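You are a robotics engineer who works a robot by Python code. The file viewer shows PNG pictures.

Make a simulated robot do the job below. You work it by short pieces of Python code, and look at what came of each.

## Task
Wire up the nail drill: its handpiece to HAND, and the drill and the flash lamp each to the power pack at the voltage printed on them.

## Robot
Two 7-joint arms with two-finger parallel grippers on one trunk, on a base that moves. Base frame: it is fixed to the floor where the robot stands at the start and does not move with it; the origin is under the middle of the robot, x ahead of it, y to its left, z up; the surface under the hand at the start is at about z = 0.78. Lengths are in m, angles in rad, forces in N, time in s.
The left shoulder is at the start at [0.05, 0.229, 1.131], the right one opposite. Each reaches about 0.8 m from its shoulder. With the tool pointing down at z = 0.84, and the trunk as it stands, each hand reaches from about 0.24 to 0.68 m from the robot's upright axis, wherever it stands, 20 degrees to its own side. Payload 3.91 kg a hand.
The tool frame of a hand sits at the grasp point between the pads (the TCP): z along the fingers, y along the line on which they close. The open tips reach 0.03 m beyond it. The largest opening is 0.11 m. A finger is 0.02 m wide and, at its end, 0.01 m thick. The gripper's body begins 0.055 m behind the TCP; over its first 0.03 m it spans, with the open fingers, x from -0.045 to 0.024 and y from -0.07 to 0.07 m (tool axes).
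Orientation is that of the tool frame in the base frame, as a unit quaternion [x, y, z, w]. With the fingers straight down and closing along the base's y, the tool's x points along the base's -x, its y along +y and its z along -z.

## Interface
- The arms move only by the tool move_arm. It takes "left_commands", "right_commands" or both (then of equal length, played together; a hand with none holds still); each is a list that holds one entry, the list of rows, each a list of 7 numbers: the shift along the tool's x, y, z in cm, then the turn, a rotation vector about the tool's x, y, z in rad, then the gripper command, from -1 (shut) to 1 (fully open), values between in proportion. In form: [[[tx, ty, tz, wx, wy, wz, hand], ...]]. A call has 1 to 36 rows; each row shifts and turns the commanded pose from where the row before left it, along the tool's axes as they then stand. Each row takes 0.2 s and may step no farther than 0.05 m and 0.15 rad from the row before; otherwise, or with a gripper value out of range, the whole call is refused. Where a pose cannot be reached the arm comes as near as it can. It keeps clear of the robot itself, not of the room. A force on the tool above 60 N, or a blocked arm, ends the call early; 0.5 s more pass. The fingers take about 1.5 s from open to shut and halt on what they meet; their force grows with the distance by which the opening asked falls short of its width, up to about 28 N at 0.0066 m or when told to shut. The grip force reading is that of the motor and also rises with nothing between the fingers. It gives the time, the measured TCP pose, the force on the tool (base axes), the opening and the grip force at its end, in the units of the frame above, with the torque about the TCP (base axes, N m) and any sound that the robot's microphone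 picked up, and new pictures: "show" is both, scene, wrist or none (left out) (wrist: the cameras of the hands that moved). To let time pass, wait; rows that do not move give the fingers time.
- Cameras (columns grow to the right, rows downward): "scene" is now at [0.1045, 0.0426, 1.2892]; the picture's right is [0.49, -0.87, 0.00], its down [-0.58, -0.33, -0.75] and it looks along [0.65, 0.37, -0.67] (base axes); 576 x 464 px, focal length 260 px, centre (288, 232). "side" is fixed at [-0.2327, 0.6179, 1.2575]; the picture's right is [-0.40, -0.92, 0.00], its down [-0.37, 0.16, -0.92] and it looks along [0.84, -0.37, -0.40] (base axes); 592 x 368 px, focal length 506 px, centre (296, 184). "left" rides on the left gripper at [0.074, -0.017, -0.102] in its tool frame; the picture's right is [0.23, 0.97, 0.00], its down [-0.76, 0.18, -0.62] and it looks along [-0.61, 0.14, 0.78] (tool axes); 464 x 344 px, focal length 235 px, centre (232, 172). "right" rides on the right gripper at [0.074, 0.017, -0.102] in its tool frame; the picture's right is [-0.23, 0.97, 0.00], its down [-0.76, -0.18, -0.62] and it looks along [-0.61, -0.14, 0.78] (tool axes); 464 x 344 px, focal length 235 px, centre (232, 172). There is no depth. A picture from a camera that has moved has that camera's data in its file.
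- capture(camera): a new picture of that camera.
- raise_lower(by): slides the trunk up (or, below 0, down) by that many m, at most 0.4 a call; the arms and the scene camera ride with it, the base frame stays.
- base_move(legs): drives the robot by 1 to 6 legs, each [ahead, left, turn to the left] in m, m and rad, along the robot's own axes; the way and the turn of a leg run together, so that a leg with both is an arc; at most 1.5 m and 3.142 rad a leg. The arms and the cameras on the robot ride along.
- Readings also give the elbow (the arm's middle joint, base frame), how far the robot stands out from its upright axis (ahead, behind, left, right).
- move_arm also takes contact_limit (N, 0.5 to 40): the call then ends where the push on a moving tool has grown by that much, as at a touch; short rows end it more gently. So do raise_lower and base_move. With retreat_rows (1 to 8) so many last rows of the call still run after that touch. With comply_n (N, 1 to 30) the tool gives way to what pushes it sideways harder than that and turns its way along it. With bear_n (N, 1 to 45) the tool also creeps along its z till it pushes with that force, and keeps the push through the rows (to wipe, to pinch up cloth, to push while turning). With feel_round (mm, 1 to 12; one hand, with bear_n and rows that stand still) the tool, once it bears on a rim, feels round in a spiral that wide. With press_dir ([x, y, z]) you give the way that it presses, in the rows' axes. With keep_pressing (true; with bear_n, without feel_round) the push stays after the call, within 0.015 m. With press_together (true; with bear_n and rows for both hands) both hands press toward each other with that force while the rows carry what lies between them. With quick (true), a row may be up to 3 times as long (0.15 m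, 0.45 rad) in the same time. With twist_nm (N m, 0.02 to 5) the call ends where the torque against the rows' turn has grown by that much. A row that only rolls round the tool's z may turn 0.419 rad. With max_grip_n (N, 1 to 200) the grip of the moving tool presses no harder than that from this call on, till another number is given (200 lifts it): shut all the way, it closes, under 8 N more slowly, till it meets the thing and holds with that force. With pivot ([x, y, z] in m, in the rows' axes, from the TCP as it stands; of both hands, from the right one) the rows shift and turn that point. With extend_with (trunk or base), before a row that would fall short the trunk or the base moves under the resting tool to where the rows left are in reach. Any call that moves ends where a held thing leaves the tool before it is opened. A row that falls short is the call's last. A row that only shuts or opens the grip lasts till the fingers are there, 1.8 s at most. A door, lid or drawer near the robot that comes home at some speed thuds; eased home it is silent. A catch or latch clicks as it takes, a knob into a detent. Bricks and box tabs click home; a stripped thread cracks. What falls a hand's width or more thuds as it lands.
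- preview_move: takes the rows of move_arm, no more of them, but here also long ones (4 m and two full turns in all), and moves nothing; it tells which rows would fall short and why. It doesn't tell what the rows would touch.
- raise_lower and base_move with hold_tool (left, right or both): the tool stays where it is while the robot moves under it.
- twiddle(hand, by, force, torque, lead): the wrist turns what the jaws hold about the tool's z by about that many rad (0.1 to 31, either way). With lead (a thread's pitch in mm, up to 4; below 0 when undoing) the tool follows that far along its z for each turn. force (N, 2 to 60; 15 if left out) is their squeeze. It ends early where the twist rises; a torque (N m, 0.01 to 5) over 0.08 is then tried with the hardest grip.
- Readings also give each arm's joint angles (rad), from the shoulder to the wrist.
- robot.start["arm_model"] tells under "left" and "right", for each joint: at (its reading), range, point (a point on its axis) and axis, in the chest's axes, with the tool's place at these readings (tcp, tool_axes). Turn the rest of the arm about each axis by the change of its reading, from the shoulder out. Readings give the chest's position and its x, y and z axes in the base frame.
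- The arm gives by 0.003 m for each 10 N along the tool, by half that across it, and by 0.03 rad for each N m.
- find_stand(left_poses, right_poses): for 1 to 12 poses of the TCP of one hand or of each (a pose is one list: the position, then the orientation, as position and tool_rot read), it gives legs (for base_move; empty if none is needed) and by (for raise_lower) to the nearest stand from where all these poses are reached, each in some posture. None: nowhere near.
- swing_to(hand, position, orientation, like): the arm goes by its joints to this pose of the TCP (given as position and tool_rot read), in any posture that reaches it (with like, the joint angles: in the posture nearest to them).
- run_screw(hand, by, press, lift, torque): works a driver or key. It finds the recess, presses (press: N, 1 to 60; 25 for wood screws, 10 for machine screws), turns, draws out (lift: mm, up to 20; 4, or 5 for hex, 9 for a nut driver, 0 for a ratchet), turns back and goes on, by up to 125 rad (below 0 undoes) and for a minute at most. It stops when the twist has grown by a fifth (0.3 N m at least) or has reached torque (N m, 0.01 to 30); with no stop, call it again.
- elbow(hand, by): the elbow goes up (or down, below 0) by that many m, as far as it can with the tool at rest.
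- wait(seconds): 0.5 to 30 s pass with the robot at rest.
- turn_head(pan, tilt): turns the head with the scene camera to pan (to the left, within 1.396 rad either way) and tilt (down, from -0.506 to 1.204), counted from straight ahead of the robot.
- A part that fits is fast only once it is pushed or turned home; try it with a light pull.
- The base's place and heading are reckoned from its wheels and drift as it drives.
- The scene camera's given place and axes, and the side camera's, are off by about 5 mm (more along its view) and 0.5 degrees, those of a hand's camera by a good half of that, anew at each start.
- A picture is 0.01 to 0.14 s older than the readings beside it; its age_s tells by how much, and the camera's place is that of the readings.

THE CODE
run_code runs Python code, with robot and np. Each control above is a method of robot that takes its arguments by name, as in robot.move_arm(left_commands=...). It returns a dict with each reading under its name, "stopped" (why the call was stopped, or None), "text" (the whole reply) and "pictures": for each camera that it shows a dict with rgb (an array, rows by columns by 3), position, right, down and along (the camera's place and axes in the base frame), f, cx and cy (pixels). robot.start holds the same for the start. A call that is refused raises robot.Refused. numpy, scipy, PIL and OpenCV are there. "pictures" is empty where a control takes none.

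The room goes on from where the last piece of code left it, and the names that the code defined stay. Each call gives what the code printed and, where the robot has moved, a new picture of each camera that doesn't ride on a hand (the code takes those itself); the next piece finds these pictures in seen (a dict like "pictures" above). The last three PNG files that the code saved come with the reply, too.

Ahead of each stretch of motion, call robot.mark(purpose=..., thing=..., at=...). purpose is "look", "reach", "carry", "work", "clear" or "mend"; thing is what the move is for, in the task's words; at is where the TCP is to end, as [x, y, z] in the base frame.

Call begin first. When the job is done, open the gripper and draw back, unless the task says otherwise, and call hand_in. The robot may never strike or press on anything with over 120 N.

Request:
begin()

```text
The code runs in /workdir/runs/start0.
time_s: 0.0
left_position: [0.2817, 0.3576, 1.1298]
left_tool_rot: [0.0, 1.0, 0.0, 0.0]
left_contact_force: [-0.1, -0.6, -1.2]
left_wrist_torque: [-0.02, -0.02, 0.01]
left_gripper_width: 0.1102
left_finger_force: 0.0
left_joint angles: [0.328, 2.059, 0.112, 2.152, 2.215, -1.672, 0.56]
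left_elbow: [0.0236, 0.4999, 1.2758]
right_position: [0.4159, 0.0073, 1.1208]
right_tool_rot: [-0.001, 1.0, -0.001, 0.0]
right_contact_force: [0.5, -0.1, 0.6]
right_wrist_torque: [-0.01, 0.03, 0.01]
right_gripper_width: 0.1101
right_finger_force: 0.1
right_joint angles: [1.798, 0.185, -1.276, 1.513, -1.354, 1.913, -1.744]
right_elbow: [0.3461, -0.2678, 1.2039]
trunk travel left (down, up): [-0.351, 0.152]
robot x, y, heading: [-0.001, -0.0018, 0.003]
stands out: [0.461, 0.295, 0.576, 0.331]
chest position: [-0.0012, -0.0007, 1.1324]
chest axes: [[1.0, 0.0, 0.0], [0.0, 1.0, 0.0], [0.0, 0.0, 1.0]]
head pan, tilt: [0.515, 0.728]
at 0 s; pictures: scene, side
```

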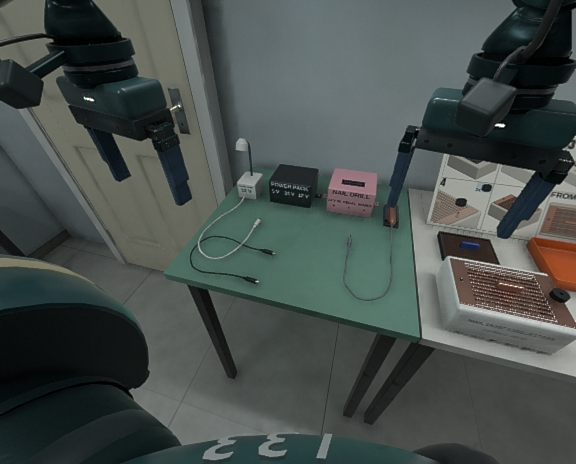

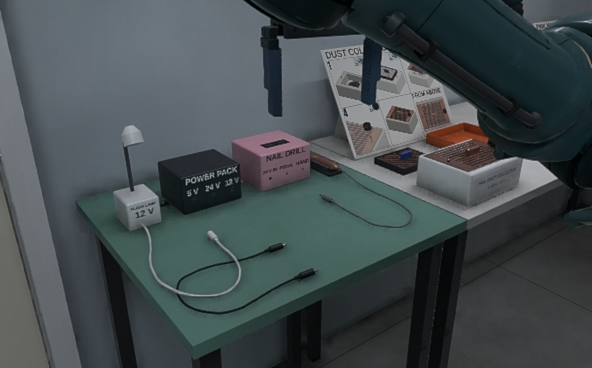

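```python
from PIL import Image
import cv2, json
print(robot.start.keys())
P=robot.start['pictures']
for k,v in P.items():
    print(k,{a:b for a,b in v.items() if a!='rgb'})
def crop(p,box,s,name):
    im=Image.fromarray(p['rgb'] if isinstance(p,dict) else p).crop(box)
    im=im.resize((im.width*s,im.height*s),Image.BICUBIC); im.save(name)
crop(P['scene'],(160,120,430,340),5,'a.png')
crop(P['side'],(90,110,430,330),4,'b.png')
print(robot.start['arm_model'])
r=robot.capture(camera='left'); print(r.keys()); print(r['text'])
r2=robot.capture(camera='right')
Image.fromarray(np.hstack([r['pictures']['left']['rgb'],r2['pictures']['right']['rgb']])).resize((464*4,344*2),Image.BICUBIC).save('c.png')
```

```text
dict_keys(['stopped', 'text', 'time_s', 'left_position', 'left_tool_rot', 'left_contact_force', 'left_wrist_torque', 'left_gripper_width', 'left_finger_force', 'left_joint angles', 'left_elbow', 'right_position', 'right_tool_rot', 'right_contact_force', 'right_wrist_torque', 'right_gripper_width', 'right_finger_force', 'right_joint angles', 'right_elbow', 'trunk travel left (down, up)', 'robot x, y, heading', 'stands out', 'chest position', 'chest axes', 'head pan, tilt', 'pictures', 'arm_model'])
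scene {'position': array([0.1045, 0.0426, 1.2892]), 'right': array([ 0.4923, -0.8704,  0.    ]), 'down': array([-0.5791, -0.3275, -0.7465]), 'along': array([ 0.6498,  0.3675, -0.6653]), 'f': 260.2, 'cx': 288.0, 'cy': 232.0, 'age_s': 0.028}
right {'position': array([0.343 , 0.0232, 1.222 ]), 'right': array([ 0.2266,  0.974 , -0.    ]), 'down': array([ 0.7614, -0.1772,  0.6236]), 'along': array([ 0.6074, -0.1414, -0.7818]), 'f': 235.4, 'cx': 232.0, 'cy': 172.0, 'age_s': 0.044}
left {'position': array([0.2088, 0.3394, 1.2319]), 'right': array([-0.227 ,  0.9739, -0.0016]), 'down': array([0.7604, 0.1783, 0.6246]), 'along': array([ 0.6085,  0.1405, -0.7809]), 'f': 235.4, 'cx': 232.0, 'cy': 172.0, 'age_s': 0.026}
side {'position': array([-0.2327,  0.6179,  1.2575]), 'right': array([-0.4031, -0.9152,  0.    ]), 'down': array([-0.3675,  0.1619, -0.9158]), 'along': array([ 0.8381, -0.3691, -0.4016]), 'f': 505.5, 'cx': 296.0, 'cy': 184.0, 'age_s': 0.078}
{'left': {'at': [0.3283, 2.05931, 0.11153, 2.15129, 2.21535, -1.67255, 0.56008], 'range': [[-1.15192, 2.96706], [-0.40143, 2.56563], [-2.56563, 2.56563], [0.03491, 2.51327], [-2.86234, 2.86234], [-2.00713, 2.00713], [-3.00197, 3.00197]], 'point': [[0.05, 0.1646, 0.0], [0.05, 0.229, 0.0], [0.0359, 0.3111, 0.0413], [0.0213, 0.5017, 0.146], [0.1096, 0.4652, 0.1678], [0.2816, 0.3575, 0.1886], [0.2817, 0.3575, 0.1336]], 'axis': [[0.0, -1.0, 0.0], [0.9466, 0.0, 0.3224], [0.1513, -0.883, -0.4443], [0.3883, 0.4664, -0.7948], [-0.8431, 0.5279, -0.1021], [-0.5307, -0.8476, -0.0007], [-0.0008, -0.0003, 1.0]], 'slides': [False, False, False, False, False, False, False], 'tcp': [0.2818, 0.3576, -0.0014], 'tool_axes': [[-1.0, -0.0008, -0.0008], [-0.0008, 1.0, 0.0003], [0.0008, 0.0003, -1.0]]}, 'right': {'at': [1.79856, 0.185, -1.27618, 1.51268,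 -1.35368, 1.91218, -1.74271], 'range': [[-1.15192, 2.96706], [-0.40143, 2.56563], [-2.56563, 2.56563], [0.03491, 2.51327], [-2.86234, 2.86234], [-2.00713, 2.00713], [-3.00197, 3.00197]], 'point': [[0.05, -0.1646, 0.0], [0.05, -0.229, 0.0], [0.1391, -0.2461, 0.0206], [0.349, -0.2672, 0.0752], [0.3835, -0.1829, 0.1114], [0.4164, 0.0065, 0.1798], [0.4164, 0.0065, 0.1248]], 'axis': [[0.0, -1.0, 0.0], [0.2257, 0.0, -0.9742], [0.9576, -0.184, 0.2219], [-0.2681, -0.2853, 0.9202], [0.1614, 0.9283, 0.3349], [-0.9852, 0.1713, 0.0002], [-0.0002, 0.0002, -1.0]], 'slides': [False, False, False, False, False, False, False], 'tcp': [0.4164, 0.0065, -0.0102], 'tool_axes': [[-1.0, 0.0001, 0.0002], [0.0001, 1.0, 0.0002], [-0.0002, 0.0002, -1.0]]}}
dict_keys(['stopped', 'text', 'taken', 'pictures'])
taken
at 0 s; pictures: a.png, b.png, c.png
```

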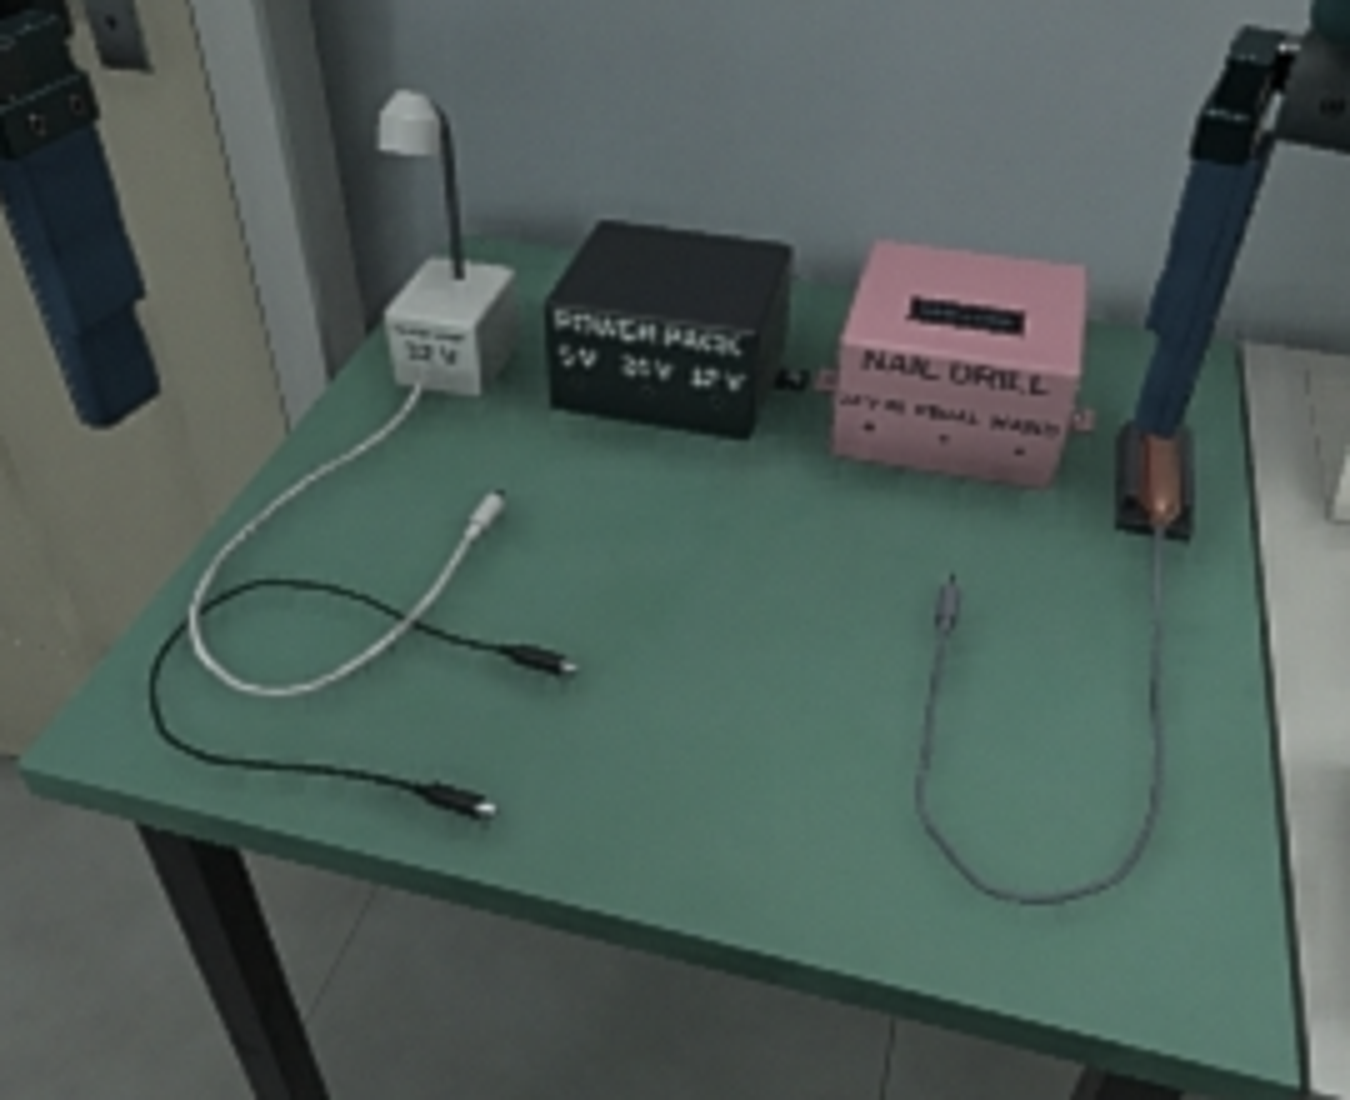

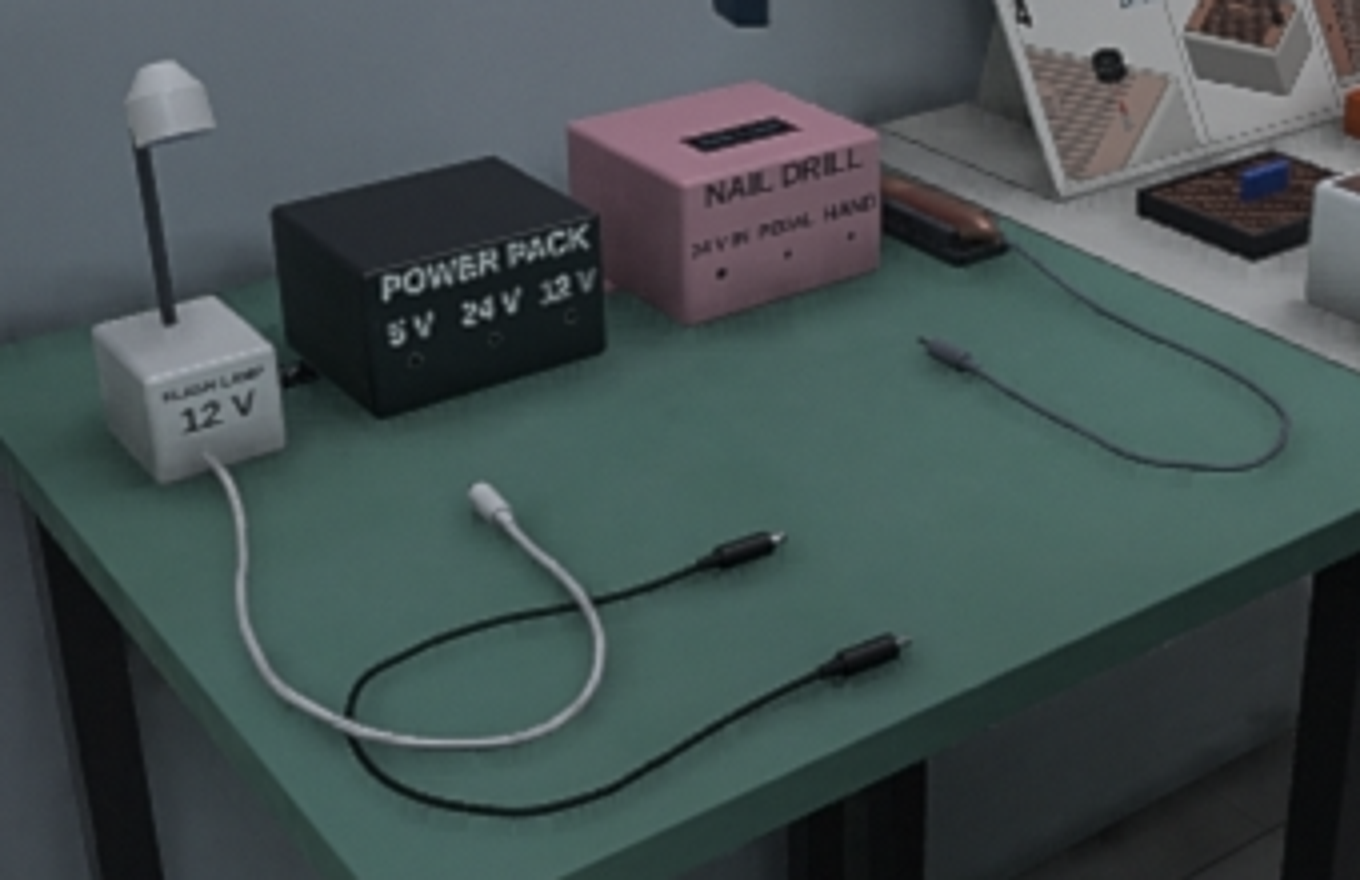

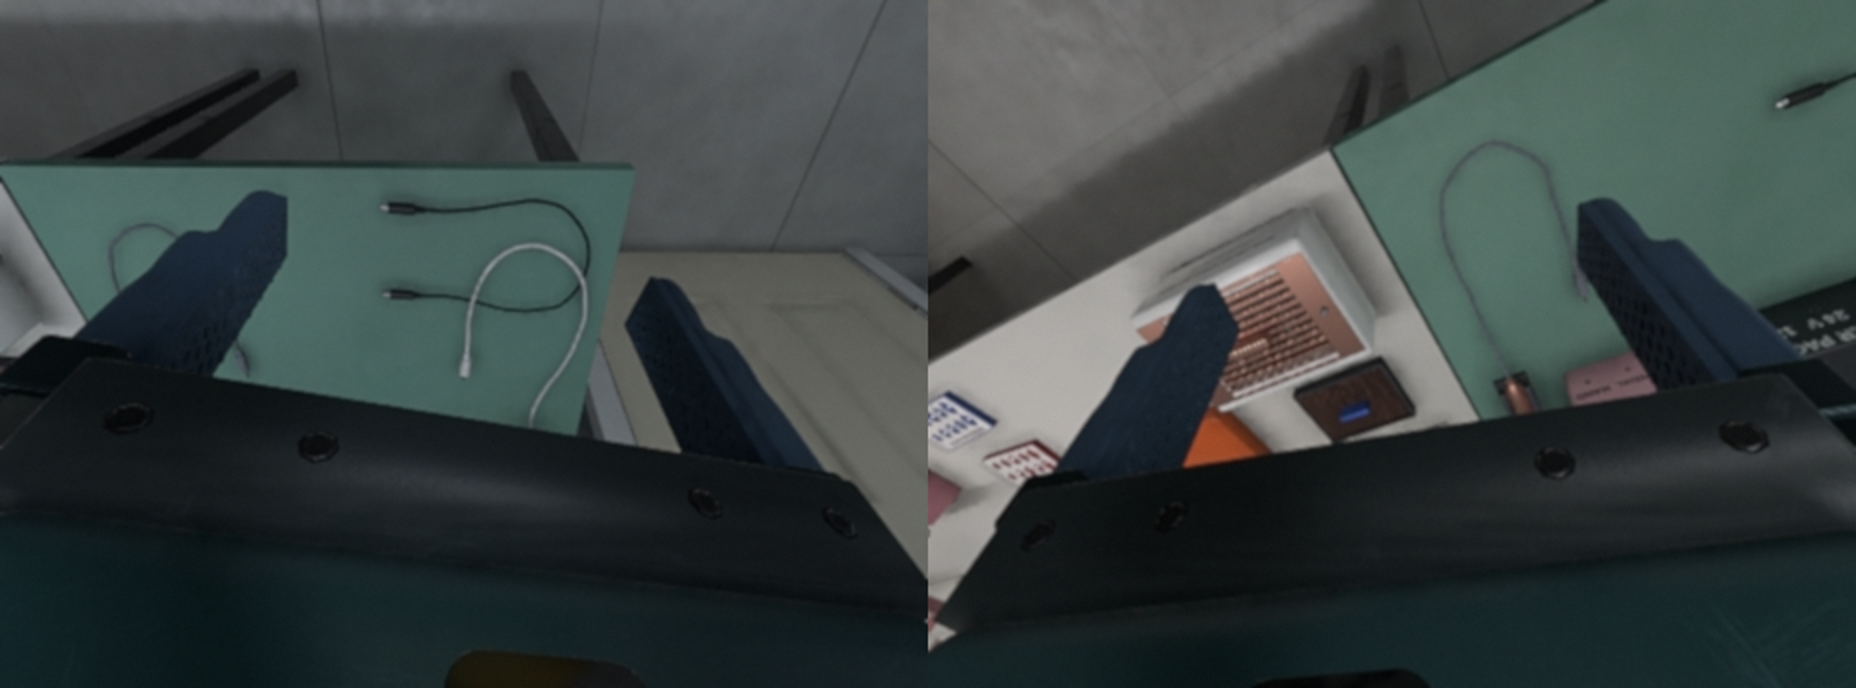

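```python
from scipy.spatial.transform import Rotation as Rot
from scipy.optimize import least_squares
from PIL import ImageDraw
def cap(c,n=8):
    ps=[robot.capture(camera=c)['pictures'][c] for _ in range(n)]
    p=dict(ps[-1]); p['f32']=np.mean([q['rgb'].astype(np.float32) for q in ps],0); p['rgb']=p['f32'].round().astype(np.uint8)
    for k in ('position','right','down','along'): p[k]=np.mean([q[k] for q in ps],0)
    return p
def ray(p,uv):
    d=p['along']+p['right']*(uv[0]-p['cx'])/p['f']+p['down']*(uv[1]-p['cy'])/p['f']
    return d/np.linalg.norm(d)
def onz(p,uv,z):
    d=ray(p,uv); return p['position']+d*(z-p['position'][2])/d[2]
def proj(p,X):
    d=np.asarray(X)-p['position']; w=d@p['along']
    return np.stack([p['cx']+p['f']*(d@p['right'])/w,p['cy']+p['f']*(d@p['down'])/w],-1)
def tri(obs):
    A=np.zeros((3,3));b=np.zeros(3)
    for p,uv in obs:
        d=ray(p,uv);M=np.eye(3)-np.outer(d,d);A+=M;b+=M@p['position']
    X=np.linalg.solve(A,b)
    return X,[np.round(proj(p,X)-np.array(uv),2) for p,uv in obs]
def zoom(p,box,s,name=None,gain=1.0,gamma=1.0,grid=10,pts=None):
    a=p['f32'] if 'f32' in p else p['rgb'].astype(np.float32)
    a=a[box[1]:box[3],box[0]:box[2]]
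    a=cv2.resize(a,None,fx=s,fy=s,interpolation=cv2.INTER_CUBIC)
    a=255*np.clip(a*gain/255,0,1)**gamma
    im=Image.fromarray(a.astype(np.uint8)); d=ImageDraw.Draw(im)
    # continuous coords: pixel i spans [i,i+1]
    if grid:
        for x in range((box[0]//grid+1)*grid,box[2],grid):
            d.line([((x-box[0])*s,0),((x-box[0])*s,8)],fill=(255,255,0)); d.text(((x-box[0])*s+2,8),str(x),fill=(255,255,0))
        for y in range((box[1]//grid+1)*grid,box[3],grid):
            d.line([(0,(y-box[1])*s),(8,(y-box[1])*s)],fill=(255,255,0)); d.text((10,(y-box[1])*s-4),str(y),fill=(255,255,0))
    if pts is not None:
        for u,v in pts:
            x=(u-box[0])*s;y=(v-box[1])*s
            d.line([(x-5,y),(x+5,y)],fill=(255,0,0));d.line([(x,y-5),(x,y+5)],fill=(255,0,0))
    if name: im.save(name)
    return im
np.set_printoptions(precision=4,suppress=True,linewidth=150)
S0=cap('scene',16);D0=cap('side',16);L0=cap('left',16);R0=cap('right',16)
zoom(S0,(230,155,410,255),8,'a.png',gain=1.3,gamma=0.7)
zoom(D0,(105,120,345,240),6,'b.png',gain=1.3,gamma=0.7)
zoom(L0,(170,70,330,220),7,'c.png',gain=1.3,gamma=0.8)
```

```text
at 0 s; pictures: a.png, b.png, c.png
```

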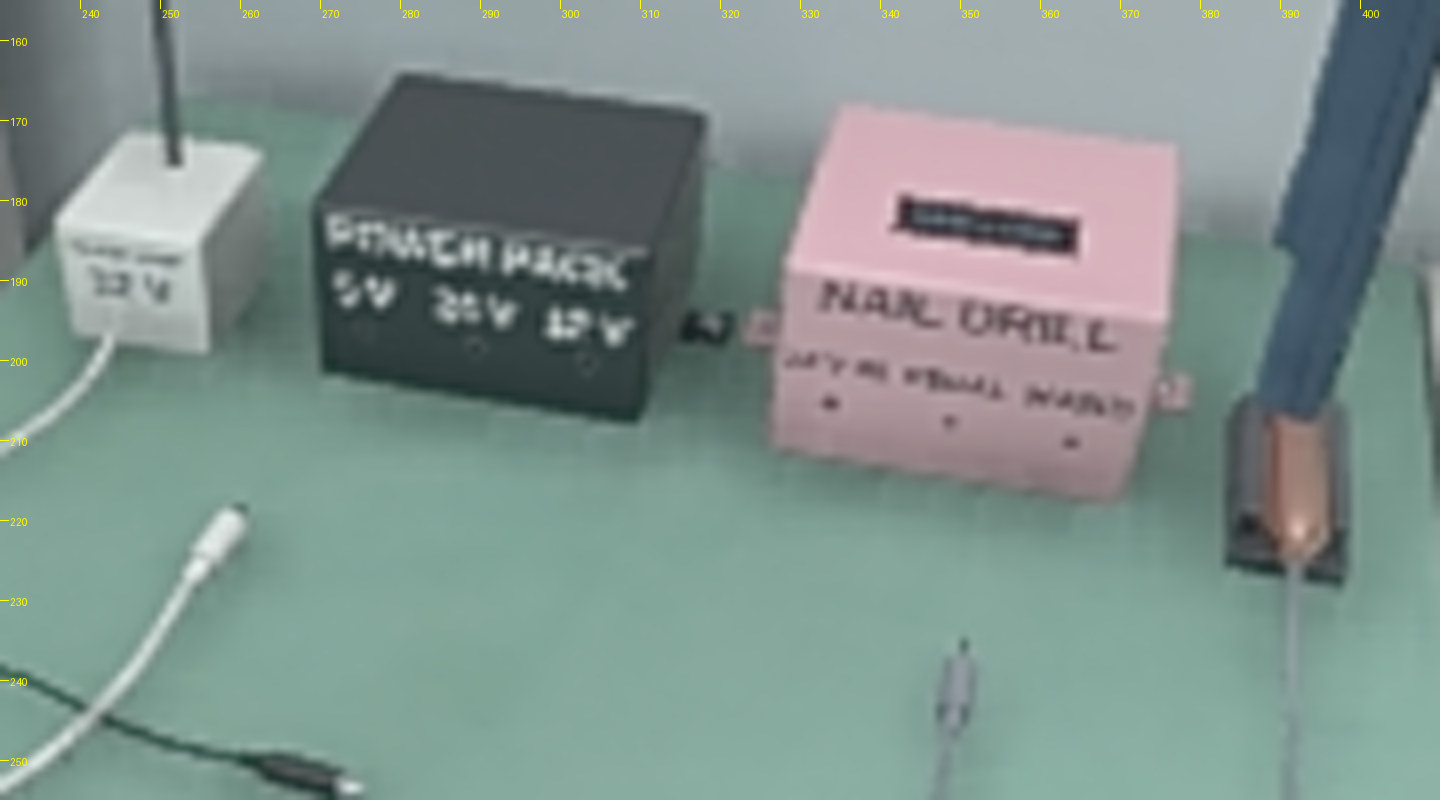

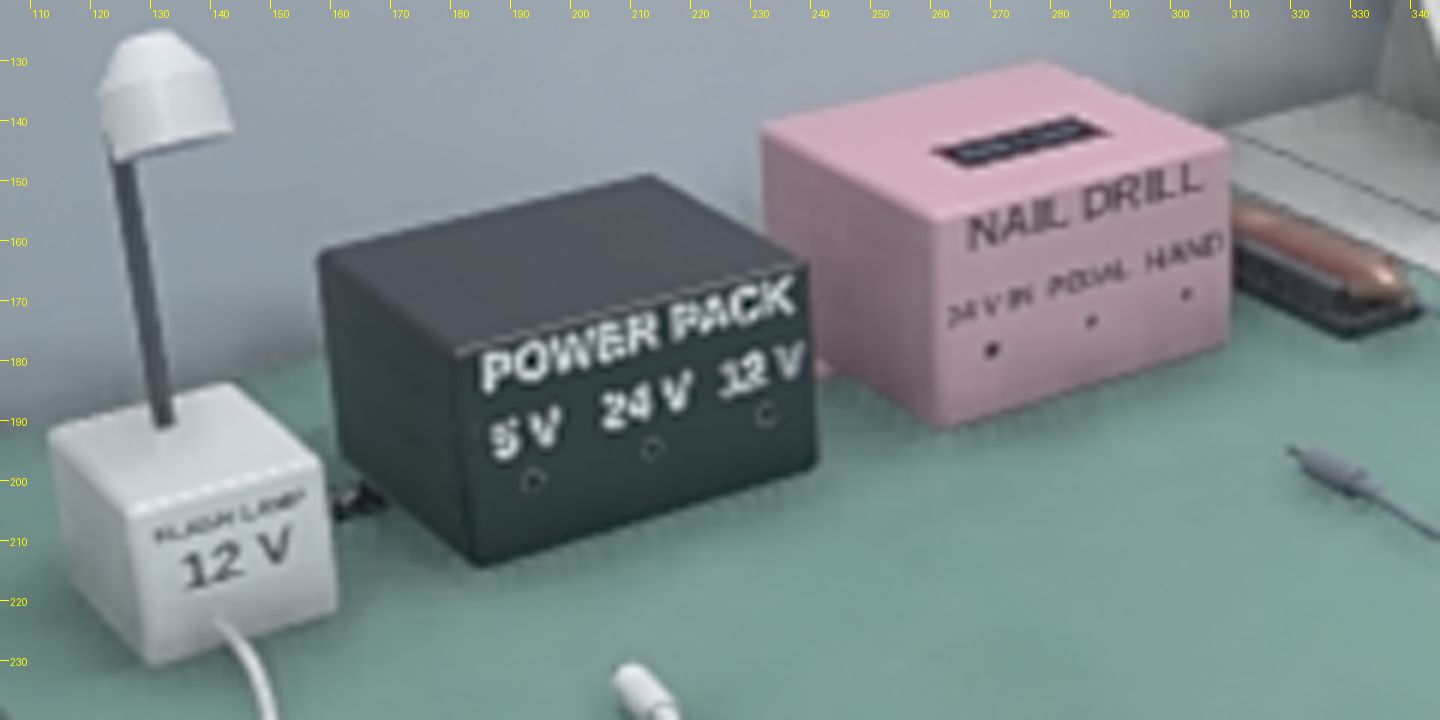

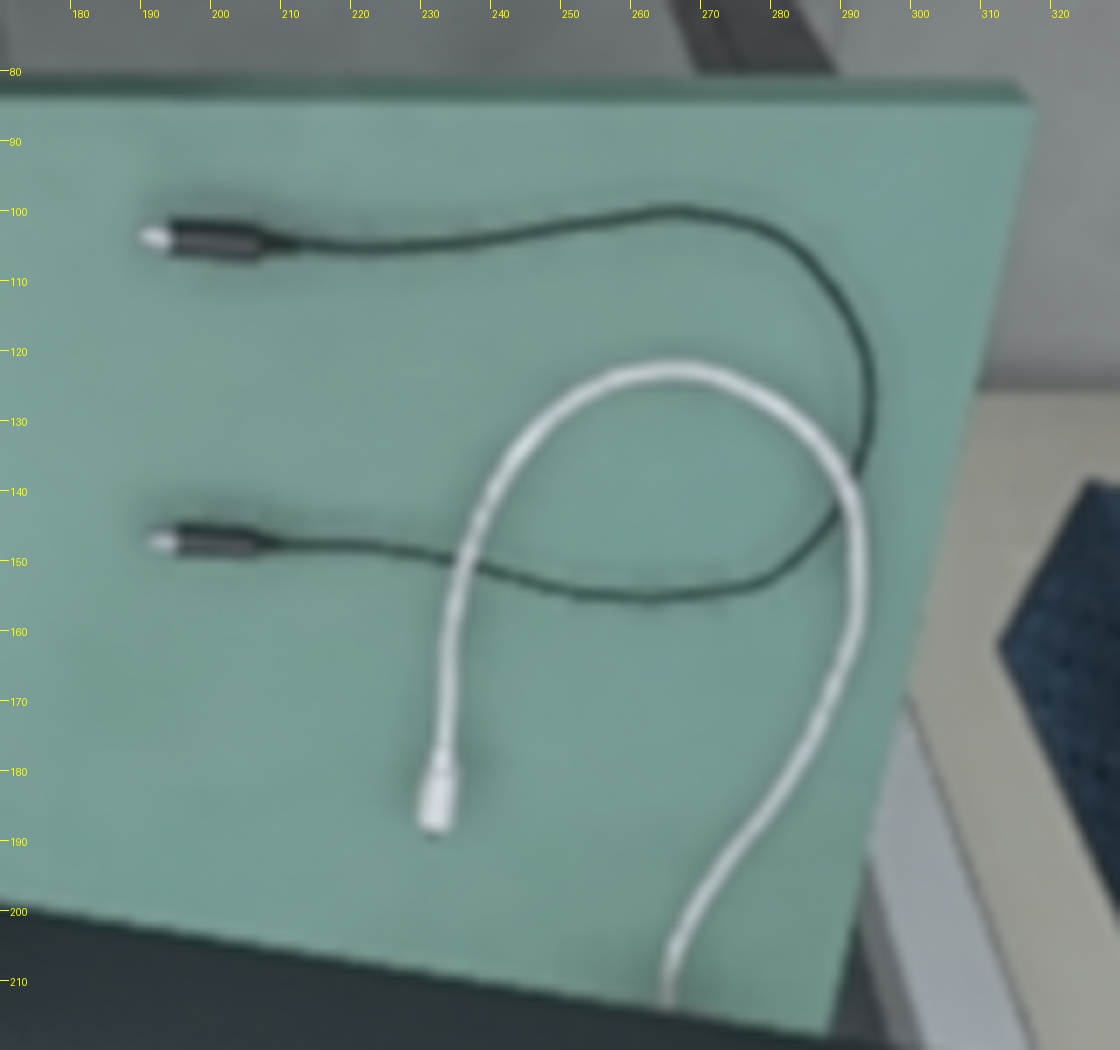

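```python
zoom(S0,(160,205,300,305),10,'a.png',gain=1.3,gamma=0.7)
zoom(D0,(170,185,350,365),7,'b.png',gain=1.3,gamma=0.7)
zoom(R0,(190,20,464,220),5,'c.png',gain=1.3,gamma=0.8)
```

```text
at 0 s; pictures: a.png, b.png, c.png
```

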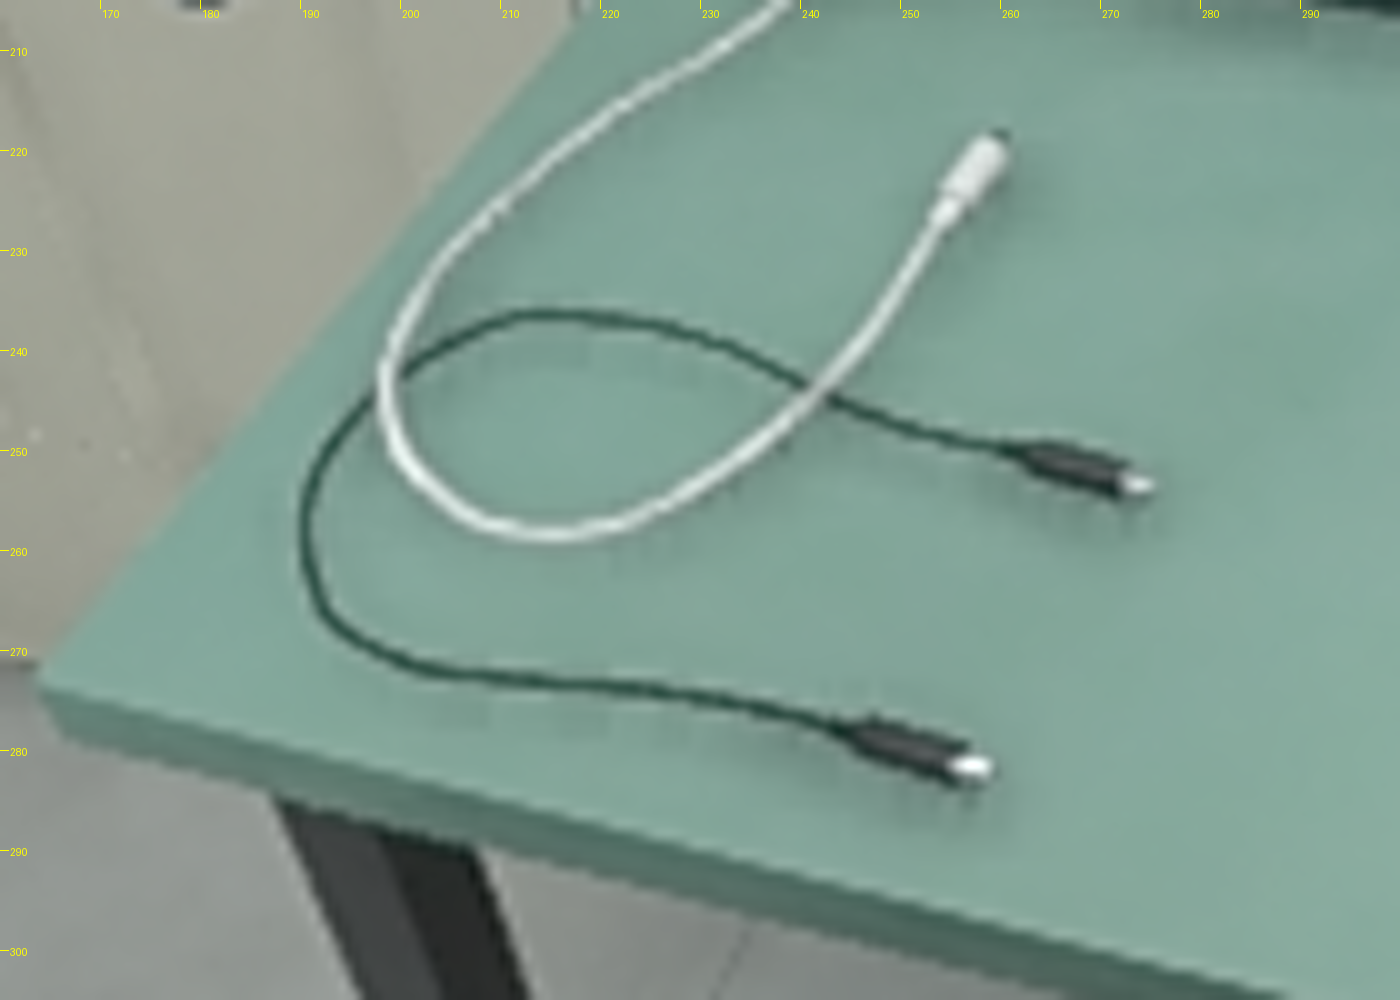

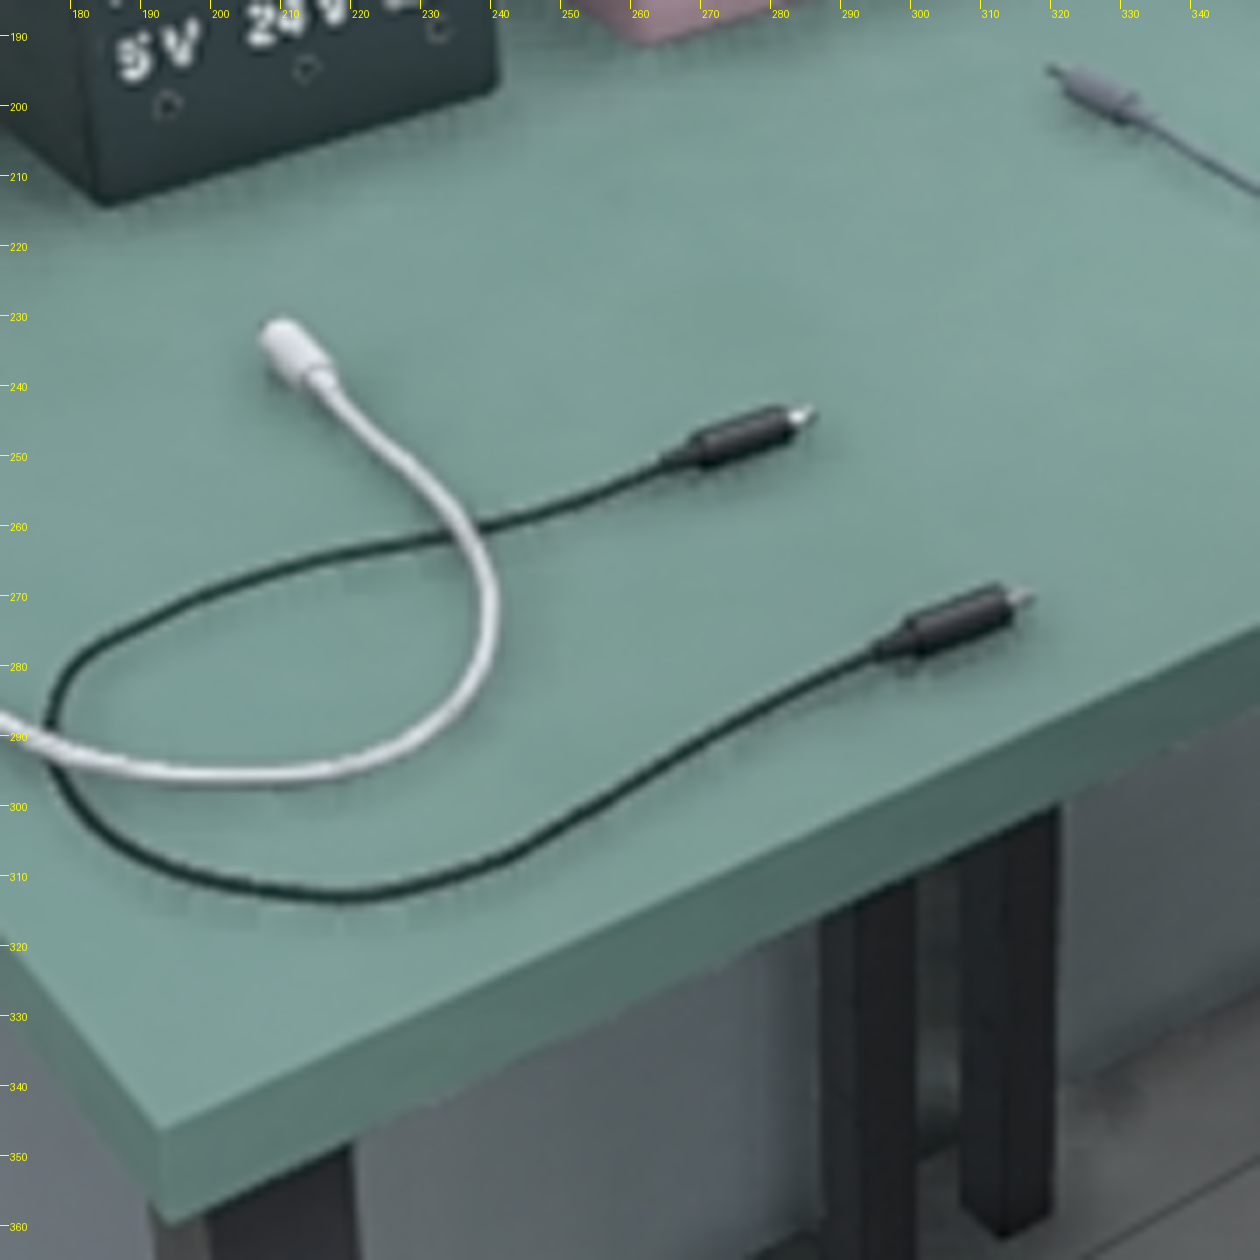

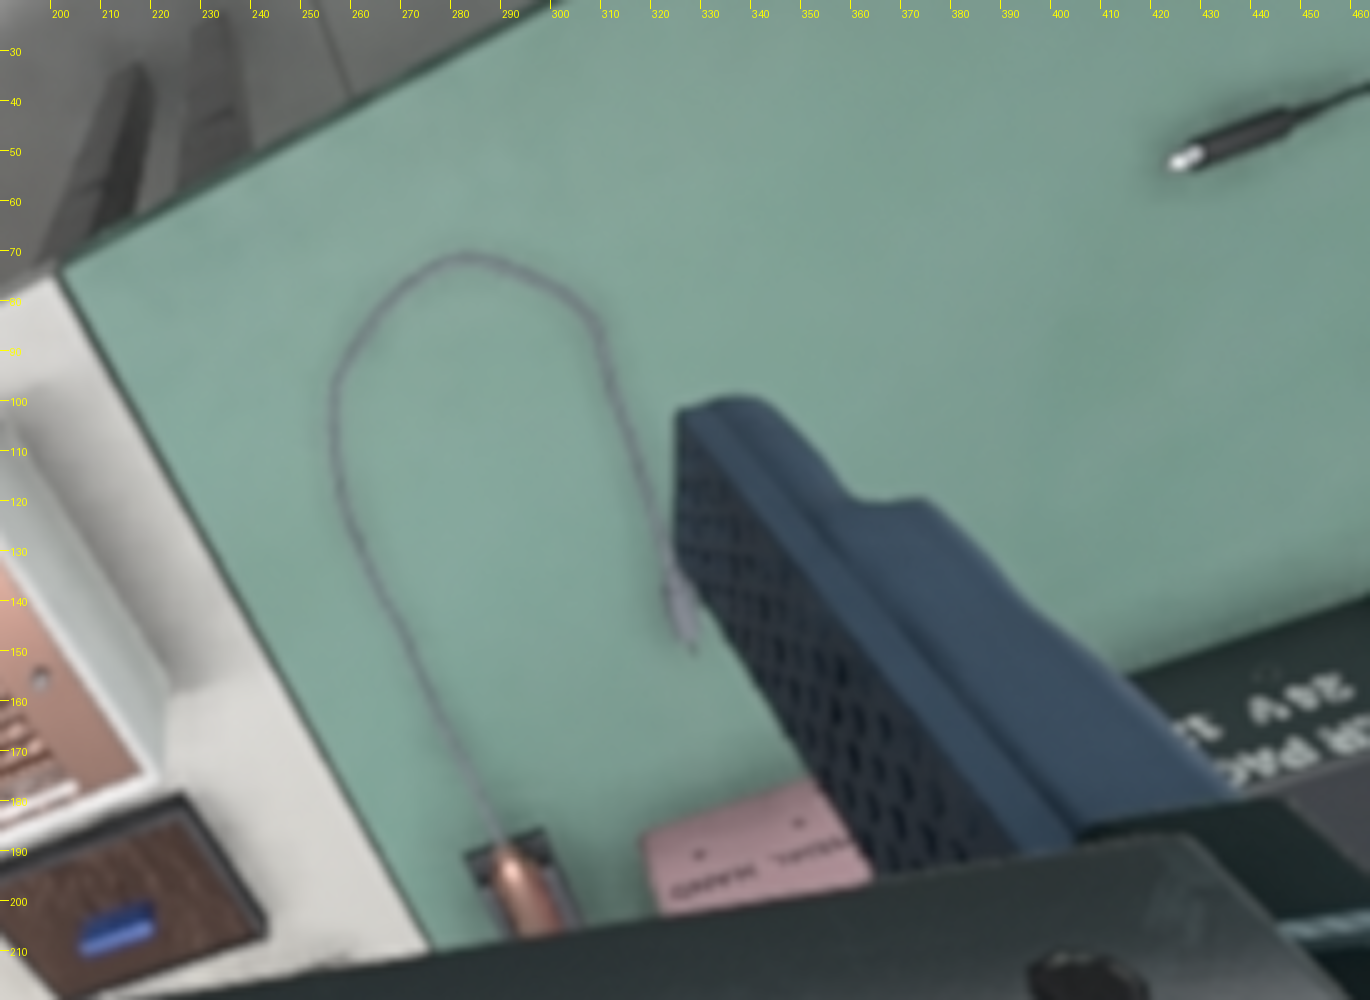

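```python
def z_(box0,s): return lambda x,y:(box0[0]+x/s,box0[1]+y/s)
s1=z_((230,155),8); d1=z_((105,120),6); l1=z_((170,70),7); s2=z_((160,205),10); d2=z_((170,185),7); r1=z_((190,20),5)
obs={
'v5':[('S',s1(370,330)),('D',d1(533,480))],
'v24':[('S',s1(477,346)),('D',d1(652,449)),('R',r1(1267,673))],
'v12':[('S',s1(588,364)),('D',d1(767,414))],
'in24':[('S',s1(830,403)),('D',d1(992,350))],
'pedal':[('S',s1(950,422)),('D',d1(1091,321)),('R',r1(798,822))],
'hand':[('S',s1(1071,442)),('D',d1(1186,294)),('R',r1(699,854))],
'gtip':[('S',s1(965,640)),('D',d2(1046,68)),('R',r1(694,655))],
'b1tip':[('S',s2(1153,488)),('D',d2(816,412)),('L',l1(146,541))],
'b2tip':[('S',s2(992,771)),('D',d2(1036,594)),('L',l1(139,235)),('R',r1(1168,165))],
'b1sh':[('S',s2(1120,479)),('D',d2(789,421)),('L',l1(177,541))],
'b2sh':[('S',s2(956,763)),('D',d2(1008,602)),('L',l1(170,237)),('R',r1(1197,154))],
'wbody':[('S',s2(976,170)),('D',d2(294,350)),('L',l1(437,803))],
'tcorner':[('S',s2(35,679)),('D',d2(163,1130)),('L',l1(1036,105))],
'x1':[('S',s2(818,390)),('D',d2(468,531)),('L',l1(466,564))],
'pk_ftl':[('S',s1(314,203)),('D',d1(458,354))],
'pk_ftr':[('S',s1(655,249)),('D',d1(810,262))],
'pk_fbl':[('S',s1(322,372)),('D',d1(480,569))],
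'pk_fbr':[('S',s1(641,422)),('D',d1(820,465))],
'pk_btl':[('S',s1(402,72)),('D',d1(317,254))],
'pk_btr':[('S',s1(709,114)),('D',d1(651,172))],
'dr_ftl':[('S',s1(785,267)),('D',d1(937,220))],
'dr_ftr':[('S',s1(1171,322)),('D',d1(1230,140))],
'dr_fbl':[('S',s1(770,445)),('D',d1(944,428))],
'dr_fbr':[('S',s1(1123,502)),('D',d1(1230,340)),('R',r1(641,835))],
'dr_btl':[('S',s1(842,104)),('D',d1(760,126))],
'dr_btr':[('S',s1(1179,146)),('D',d1(1044,58))],
}
C0={'S':S0,'D':D0,'L':L0,'R':R0}
def adj(p,x):
    q=dict(p); Rm=Rot.from_rotvec(x[3:6]).as_matrix()
    q['position']=p['position']+x[:3]
    for k in('right','down','along'): q[k]=Rm@p[k]
    return q
names=list(obs); X0=np.array([tri([(C0[c],uv) for c,uv in obs[n]])[0] for n in names])
for n in names: print(n,*tri([(C0[c],uv) for c,uv in obs[n]]))
def res(x):
    cs={c:adj(C0[c],x[6*i:6*i+6]) for i,c in enumerate('SDLR')}
    X=x[24:].reshape(-1,3); r=[]
    for n,Xn in zip(names,X):
        for c,uv in obs[n]: r+=list((proj(cs[c],Xn)-uv)/0.35)
    for i,c in enumerate('SDLR'):
        k=1 if c in 'SD' else 0.6
        r+=list(x[6*i:6*i+3]/(0.004*k))+list(x[6*i+3:6*i+6]/(0.006*k))
    return np.array(r)
sol=least_squares(res,np.r_[np.zeros(24),X0.ravel()],x_scale=0.01)
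print(sol.cost,sol.x[:24].reshape(4,6))
W=dict(zip(names,sol.x[24:].reshape(-1,3)))
for n in names: print(n,W[n])
CA={c:adj(C0[c],sol.x[6*i:6*i+6]) for i,c in enumerate('SDLR')}
```

```text
v5 [0.7122 0.4309 0.8076] [array([-0.02, -0.52]), array([0.37, 0.73])]
v24 [0.7162 0.3876 0.8119] [array([-1.37, -0.55]), array([ 0.36, -0.31]), array([-2.7 ,  0.25])]
v12 [0.7334 0.341  0.8079] [array([-0.01, -0.36]), array([0.23, 0.47])]
in24 [0.7557 0.2457 0.8082] [array([-0.  , -0.29]), array([0.18, 0.35])]
pedal [0.7594 0.203  0.8125] [array([-1.42, -0.41]), array([ 0.37, -0.04]), array([-1.75,  0.43])]
hand [0.7695 0.1586 0.8128] [array([-1.45, -0.42]), array([ 0.3 , -0.06]), array([-1.72,  0.36])]
gtip [0.6715 0.162  0.788 ] [array([-1.5 , -0.65]), array([0.5 , 0.13]), array([-1.76,  0.52])]
b1tip [0.5085 0.311  0.784 ] [array([-0.28, -1.17]), array([-0.37,  1.14]), array([-1.17, -0.67])]
b2tip [0.441  0.2978 0.7755] [array([ 6.35, -8.31]), array([-9.65, -3.93]), array([-2.13, 12.94]), array([ -7.22, -41.73])]
b1sh [0.5058 0.3202 0.7849] [array([-0.41, -1.1 ]), array([-0.58,  1.14]), array([-1.44, -0.64])]
b2sh [0.4391 0.3064 0.7761] [array([ 6.65, -8.47]), array([-9.72, -3.71]), array([-2.37, 12.83]), array([ -6.48, -42.45])]
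wbody [0.5948 0.4275 0.7852] [array([-0.21, -1.03]), array([-0.44,  0.75]), array([-0.89, -0.79])]
tcorner [0.3186 0.5285 0.7764] [array([-0.89, -1.54]), array([-0.41,  1.71]), array([-2.16, -0.68])]
x1 [0.4936 0.4121 0.7834] [array([-0.45, -0.79]), array([-1.16,  0.5 ]), array([-1.56, -0.88])]
pk_ftl [0.7091 0.4531 0.8609] [array([-0.  , -0.13]), array([0.06, 0.21])]
pk_ftr [0.7439 0.3196 0.8608] [array([0.01, 0.07]), array([-0.07, -0.08])]
pk_fbl [0.7078 0.4529 0.7807] [array([-0.01, -0.27]), array([0.18, 0.39])]
pk_fbr [0.742  0.3197 0.7805] [array([ 0.  , -0.17]), array([0.1 , 0.22])]
pk_btl [0.8225 0.48   0.8604] [array([ 0.  , -0.13]), array([0.05, 0.21])]
pk_btr [0.8543 0.3472 0.8613] [array([-0.  , -0.42]), array([0.23, 0.56])]
dr_ftl [0.7494 0.2686 0.8665] [array([ 0. , -0.2]), array([0.1 , 0.25])]
dr_ftr [0.786  0.1325 0.8661] [array([ 0.01, -0.46]), array([0.26, 0.5 ])]
dr_fbl [0.7527 0.2671 0.7813] [array([ 0.  , -0.18]), array([0.11, 0.24])]
dr_fbr [0.7752 0.1368 0.7882] [array([-2.04, -0.39]), array([ 0.2 , -0.38]), array([-2.35,  0.43])]
dr_btl [0.8771 0.2967 0.8672] [array([ 0.01, -0.03]), array([-0.01,  0.05])]
dr_btr [0.9068 0.163  0.8697] [array([ 0.01, -0.05]), array([0.01, 0.07])]
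2464.064115148834 [[ 0.0539  0.0056 -0.0252  0.0454  0.047   0.0101]
 [ 0.0487  0.019  -0.0104  0.0399  0.02   -0.0184]
 [ 0.0263  0.0178 -0.0194  0.0133  0.0045  0.0034]
 [-0.0633 -0.0267  0.0322 -0.0236 -0.018   0.058 ]]
v5 [0.7266 0.4557 0.7832]
v24 [0.6942 0.4184 0.7989]
v12 [0.7468 0.3672 0.7789]
in24 [0.7674 0.2737 0.7749]
pedal [0.7715 0.2306 0.7748]
hand [0.7895 0.1837 0.7693]
gtip [0.6873 0.1868 0.7435]
b1tip [0.5346 0.3388 0.7552]
b2tip [0.4427 0.3243 0.7526]
b1sh [0.5318 0.3479 0.7567]
b2sh [0.4402 0.3329 0.7543]
wbody [0.6171 0.4539 0.7618]
tcorner [0.343  0.5567 0.7643]
x1 [0.5179 0.4395 0.7601]
pk_ftl [0.7258 0.475  0.8353]
pk_ftr [0.7588 0.3436 0.8287]
pk_fbl [0.7209 0.4783 0.7581]
pk_fbr [0.7536 0.3475 0.7511]
pk_btl [0.8323 0.4997 0.835 ]
pk_btr [0.8618 0.37   0.8302]
dr_ftl [0.7641 0.2934 0.8323]
dr_ftr [0.7964 0.1605 0.827 ]
dr_fbl [0.7635 0.2958 0.7496]
dr_fbr [0.7983 0.161  0.741 ]
dr_btl [0.8826 0.3203 0.8333]
dr_btr [0.9077 0.1903 0.8308]
at 0 s; pictures: none, as the robot has not moved
```

```python
obs['b1tip'].append(obs['b2tip'].pop()); obs['b1sh'].append(obs['b2sh'].pop())
X0=np.array([tri([(C0[c],uv) for c,uv in obs[n]])[0] for n in names])
sol=least_squares(res,np.r_[np.zeros(24),X0.ravel()],x_scale=0.01)
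print(sol.cost,sol.x[:24].reshape(4,6))
W=dict(zip(names,sol.x[24:].reshape(-1,3)))
CA={c:adj(C0[c],sol.x[6*i:6*i+6]) for i,c in enumerate('SDLR')}
for n in names: print(n,W[n],[np.round(proj(CA[c],W[n])-uv,1) for c,uv in obs[n]])
# top-down rectified
def top(p,z=0.782,x0=0.28,x1=0.95,y0=-0.1,y1=0.7,s=1500):
    ys=y1-np.arange(int((y1-y0)*s))/s; xs=x1-np.arange(int((x1-x0)*s))/s
    Y,X=np.meshgrid(ys,xs); uv=proj(p,np.stack([X,Y,X*0+z],-1))-0.5
    a=cv2.remap(p['rgb'],uv[...,0].astype(np.float32),uv[...,1].astype(np.float32),cv2.INTER_CUBIC)
    im=Image.fromarray((255*(a/255)**0.7).astype(np.uint8)); d=ImageDraw.Draw(im)
    for x in np.arange(0.3,x1,0.1):
        d.line([(0,(x1-x)*s),(im.width,(x1-x)*s)],fill=(200,200,0)); d.text((2,(x1-x)*s),'x%.1f'%x,fill=(255,255,0))
    for y in np.arange(0,y1,0.1):
        d.line([((y1-y)*s,0),((y1-y)*s,im.height)],fill=(200,200,0)); d.text(((y1-y)*s,2),'y%.1f'%y,fill=(255,255,0))
    return im
top(CA['S']).save('a.png')
```

```text
16.16409411426392 [[ 0.0027  0.0044  0.0007  0.0063  0.0026  0.0006]
 [-0.002   0.0006 -0.0009  0.0034 -0.0041 -0.0008]
 [ 0.0001 -0.001  -0.0009 -0.0008  0.0016  0.0009]
 [-0.0004 -0.0008  0.001  -0.0014 -0.0005 -0.0008]]
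v5 [0.7062 0.4339 0.8141] [array([-0. , -0.3]), array([0.1, 0.2])]
v24 [0.7156 0.3899 0.814 ] [array([-0.2,  0. ]), array([-0. , -0.1]), array([-0.1, -0. ])]
v12 [0.7265 0.3446 0.8142] [array([-0. , -0.1]), array([0., 0.])]
in24 [0.7476 0.2503 0.8145] [array([-0., -0.]), array([0., 0.])]
pedal [0.7586 0.2053 0.8142] [array([0.1, 0.1]), array([0.1, 0.1]), array([0.2, 0.1])]
hand [0.7684 0.1609 0.8145] [array([0.2, 0. ]), array([0. , 0.1]), array([ 0.1, -0. ])]
gtip [0.6709 0.1644 0.7894] [array([ 0.1, -0. ]), array([0.1, 0.2]), array([0.2, 0.1])]
b1tip [0.5034 0.3136 0.7904] [array([ 0.1, -0.3]), array([ 0.1, -0. ]), array([ 0.2, -0.1]), array([-0.1,  0. ])]
b2tip [0.405  0.2987 0.7894] [array([-0.2,  0.2]), array([-0.1,  0. ]), array([-0.2,  0.1])]
b1sh [0.5018 0.3223 0.7903] [array([ 0.2, -0.2]), array([-0.1,  0.1]), array([-0.2,  0. ]), array([ 0.1, -0.1])]
b2sh [0.4027 0.3072 0.7906] [array([-0.1, -0.1]), array([-0.1,  0.1]), array([-0.2, -0. ])]
wbody [0.5897 0.4287 0.7909] [array([ 0.3, -0.2]), array([0.2, 0.1]), array([0.4, 0. ])]
tcorner [0.317  0.5295 0.7811] [array([-0.1, -0.2]), array([0.2, 0.2]), array([0. , 0.2])]
x1 [0.4895 0.4133 0.7887] [array([0.1, 0.3]), array([-0.4, -0.3]), array([-0.1, -0.3])]
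pk_ftl [0.7031 0.4555 0.8664] [array([0. , 0.3]), array([-0.1, -0.1])]
pk_ftr [0.7366 0.323  0.8662] [array([0. , 0.5]), array([-0.2, -0.3])]
pk_fbl [0.7017 0.4558 0.7873] [array([0. , 0.1]), array([-0., -0.])]
pk_fbr [0.7346 0.3236 0.7869] [array([0. , 0.2]), array([-0.1, -0.1])]
pk_btl [0.8152 0.482  0.8665] [array([0. , 0.1]), array([-0., -0.])]
pk_btr [0.8456 0.3505 0.8677] [array([-0. , -0.4]), array([0.1, 0.3])]
dr_ftl [0.7417 0.2725 0.8721] [array([0. , 0.1]), array([-0. , -0.1])]
dr_ftr [0.7764 0.1383 0.8721] [array([-0. , -0.3]), array([0.1, 0.2])]
dr_fbl [0.7447 0.2716 0.7878] [array([0. , 0.1]), array([-0. , -0.1])]
dr_fbr [0.7738 0.1395 0.7901] [array([-0.5,  0. ]), array([-0.1, -0.2]), array([-0.4, -0. ])]
dr_btl [0.8675 0.3004 0.8732] [array([0. , 0.1]), array([-0. , -0.1])]
dr_btr [0.8951 0.1684 0.8759] [array([0., 0.]), array([-0., -0.])]
at 0 s; pictures: a.png
```

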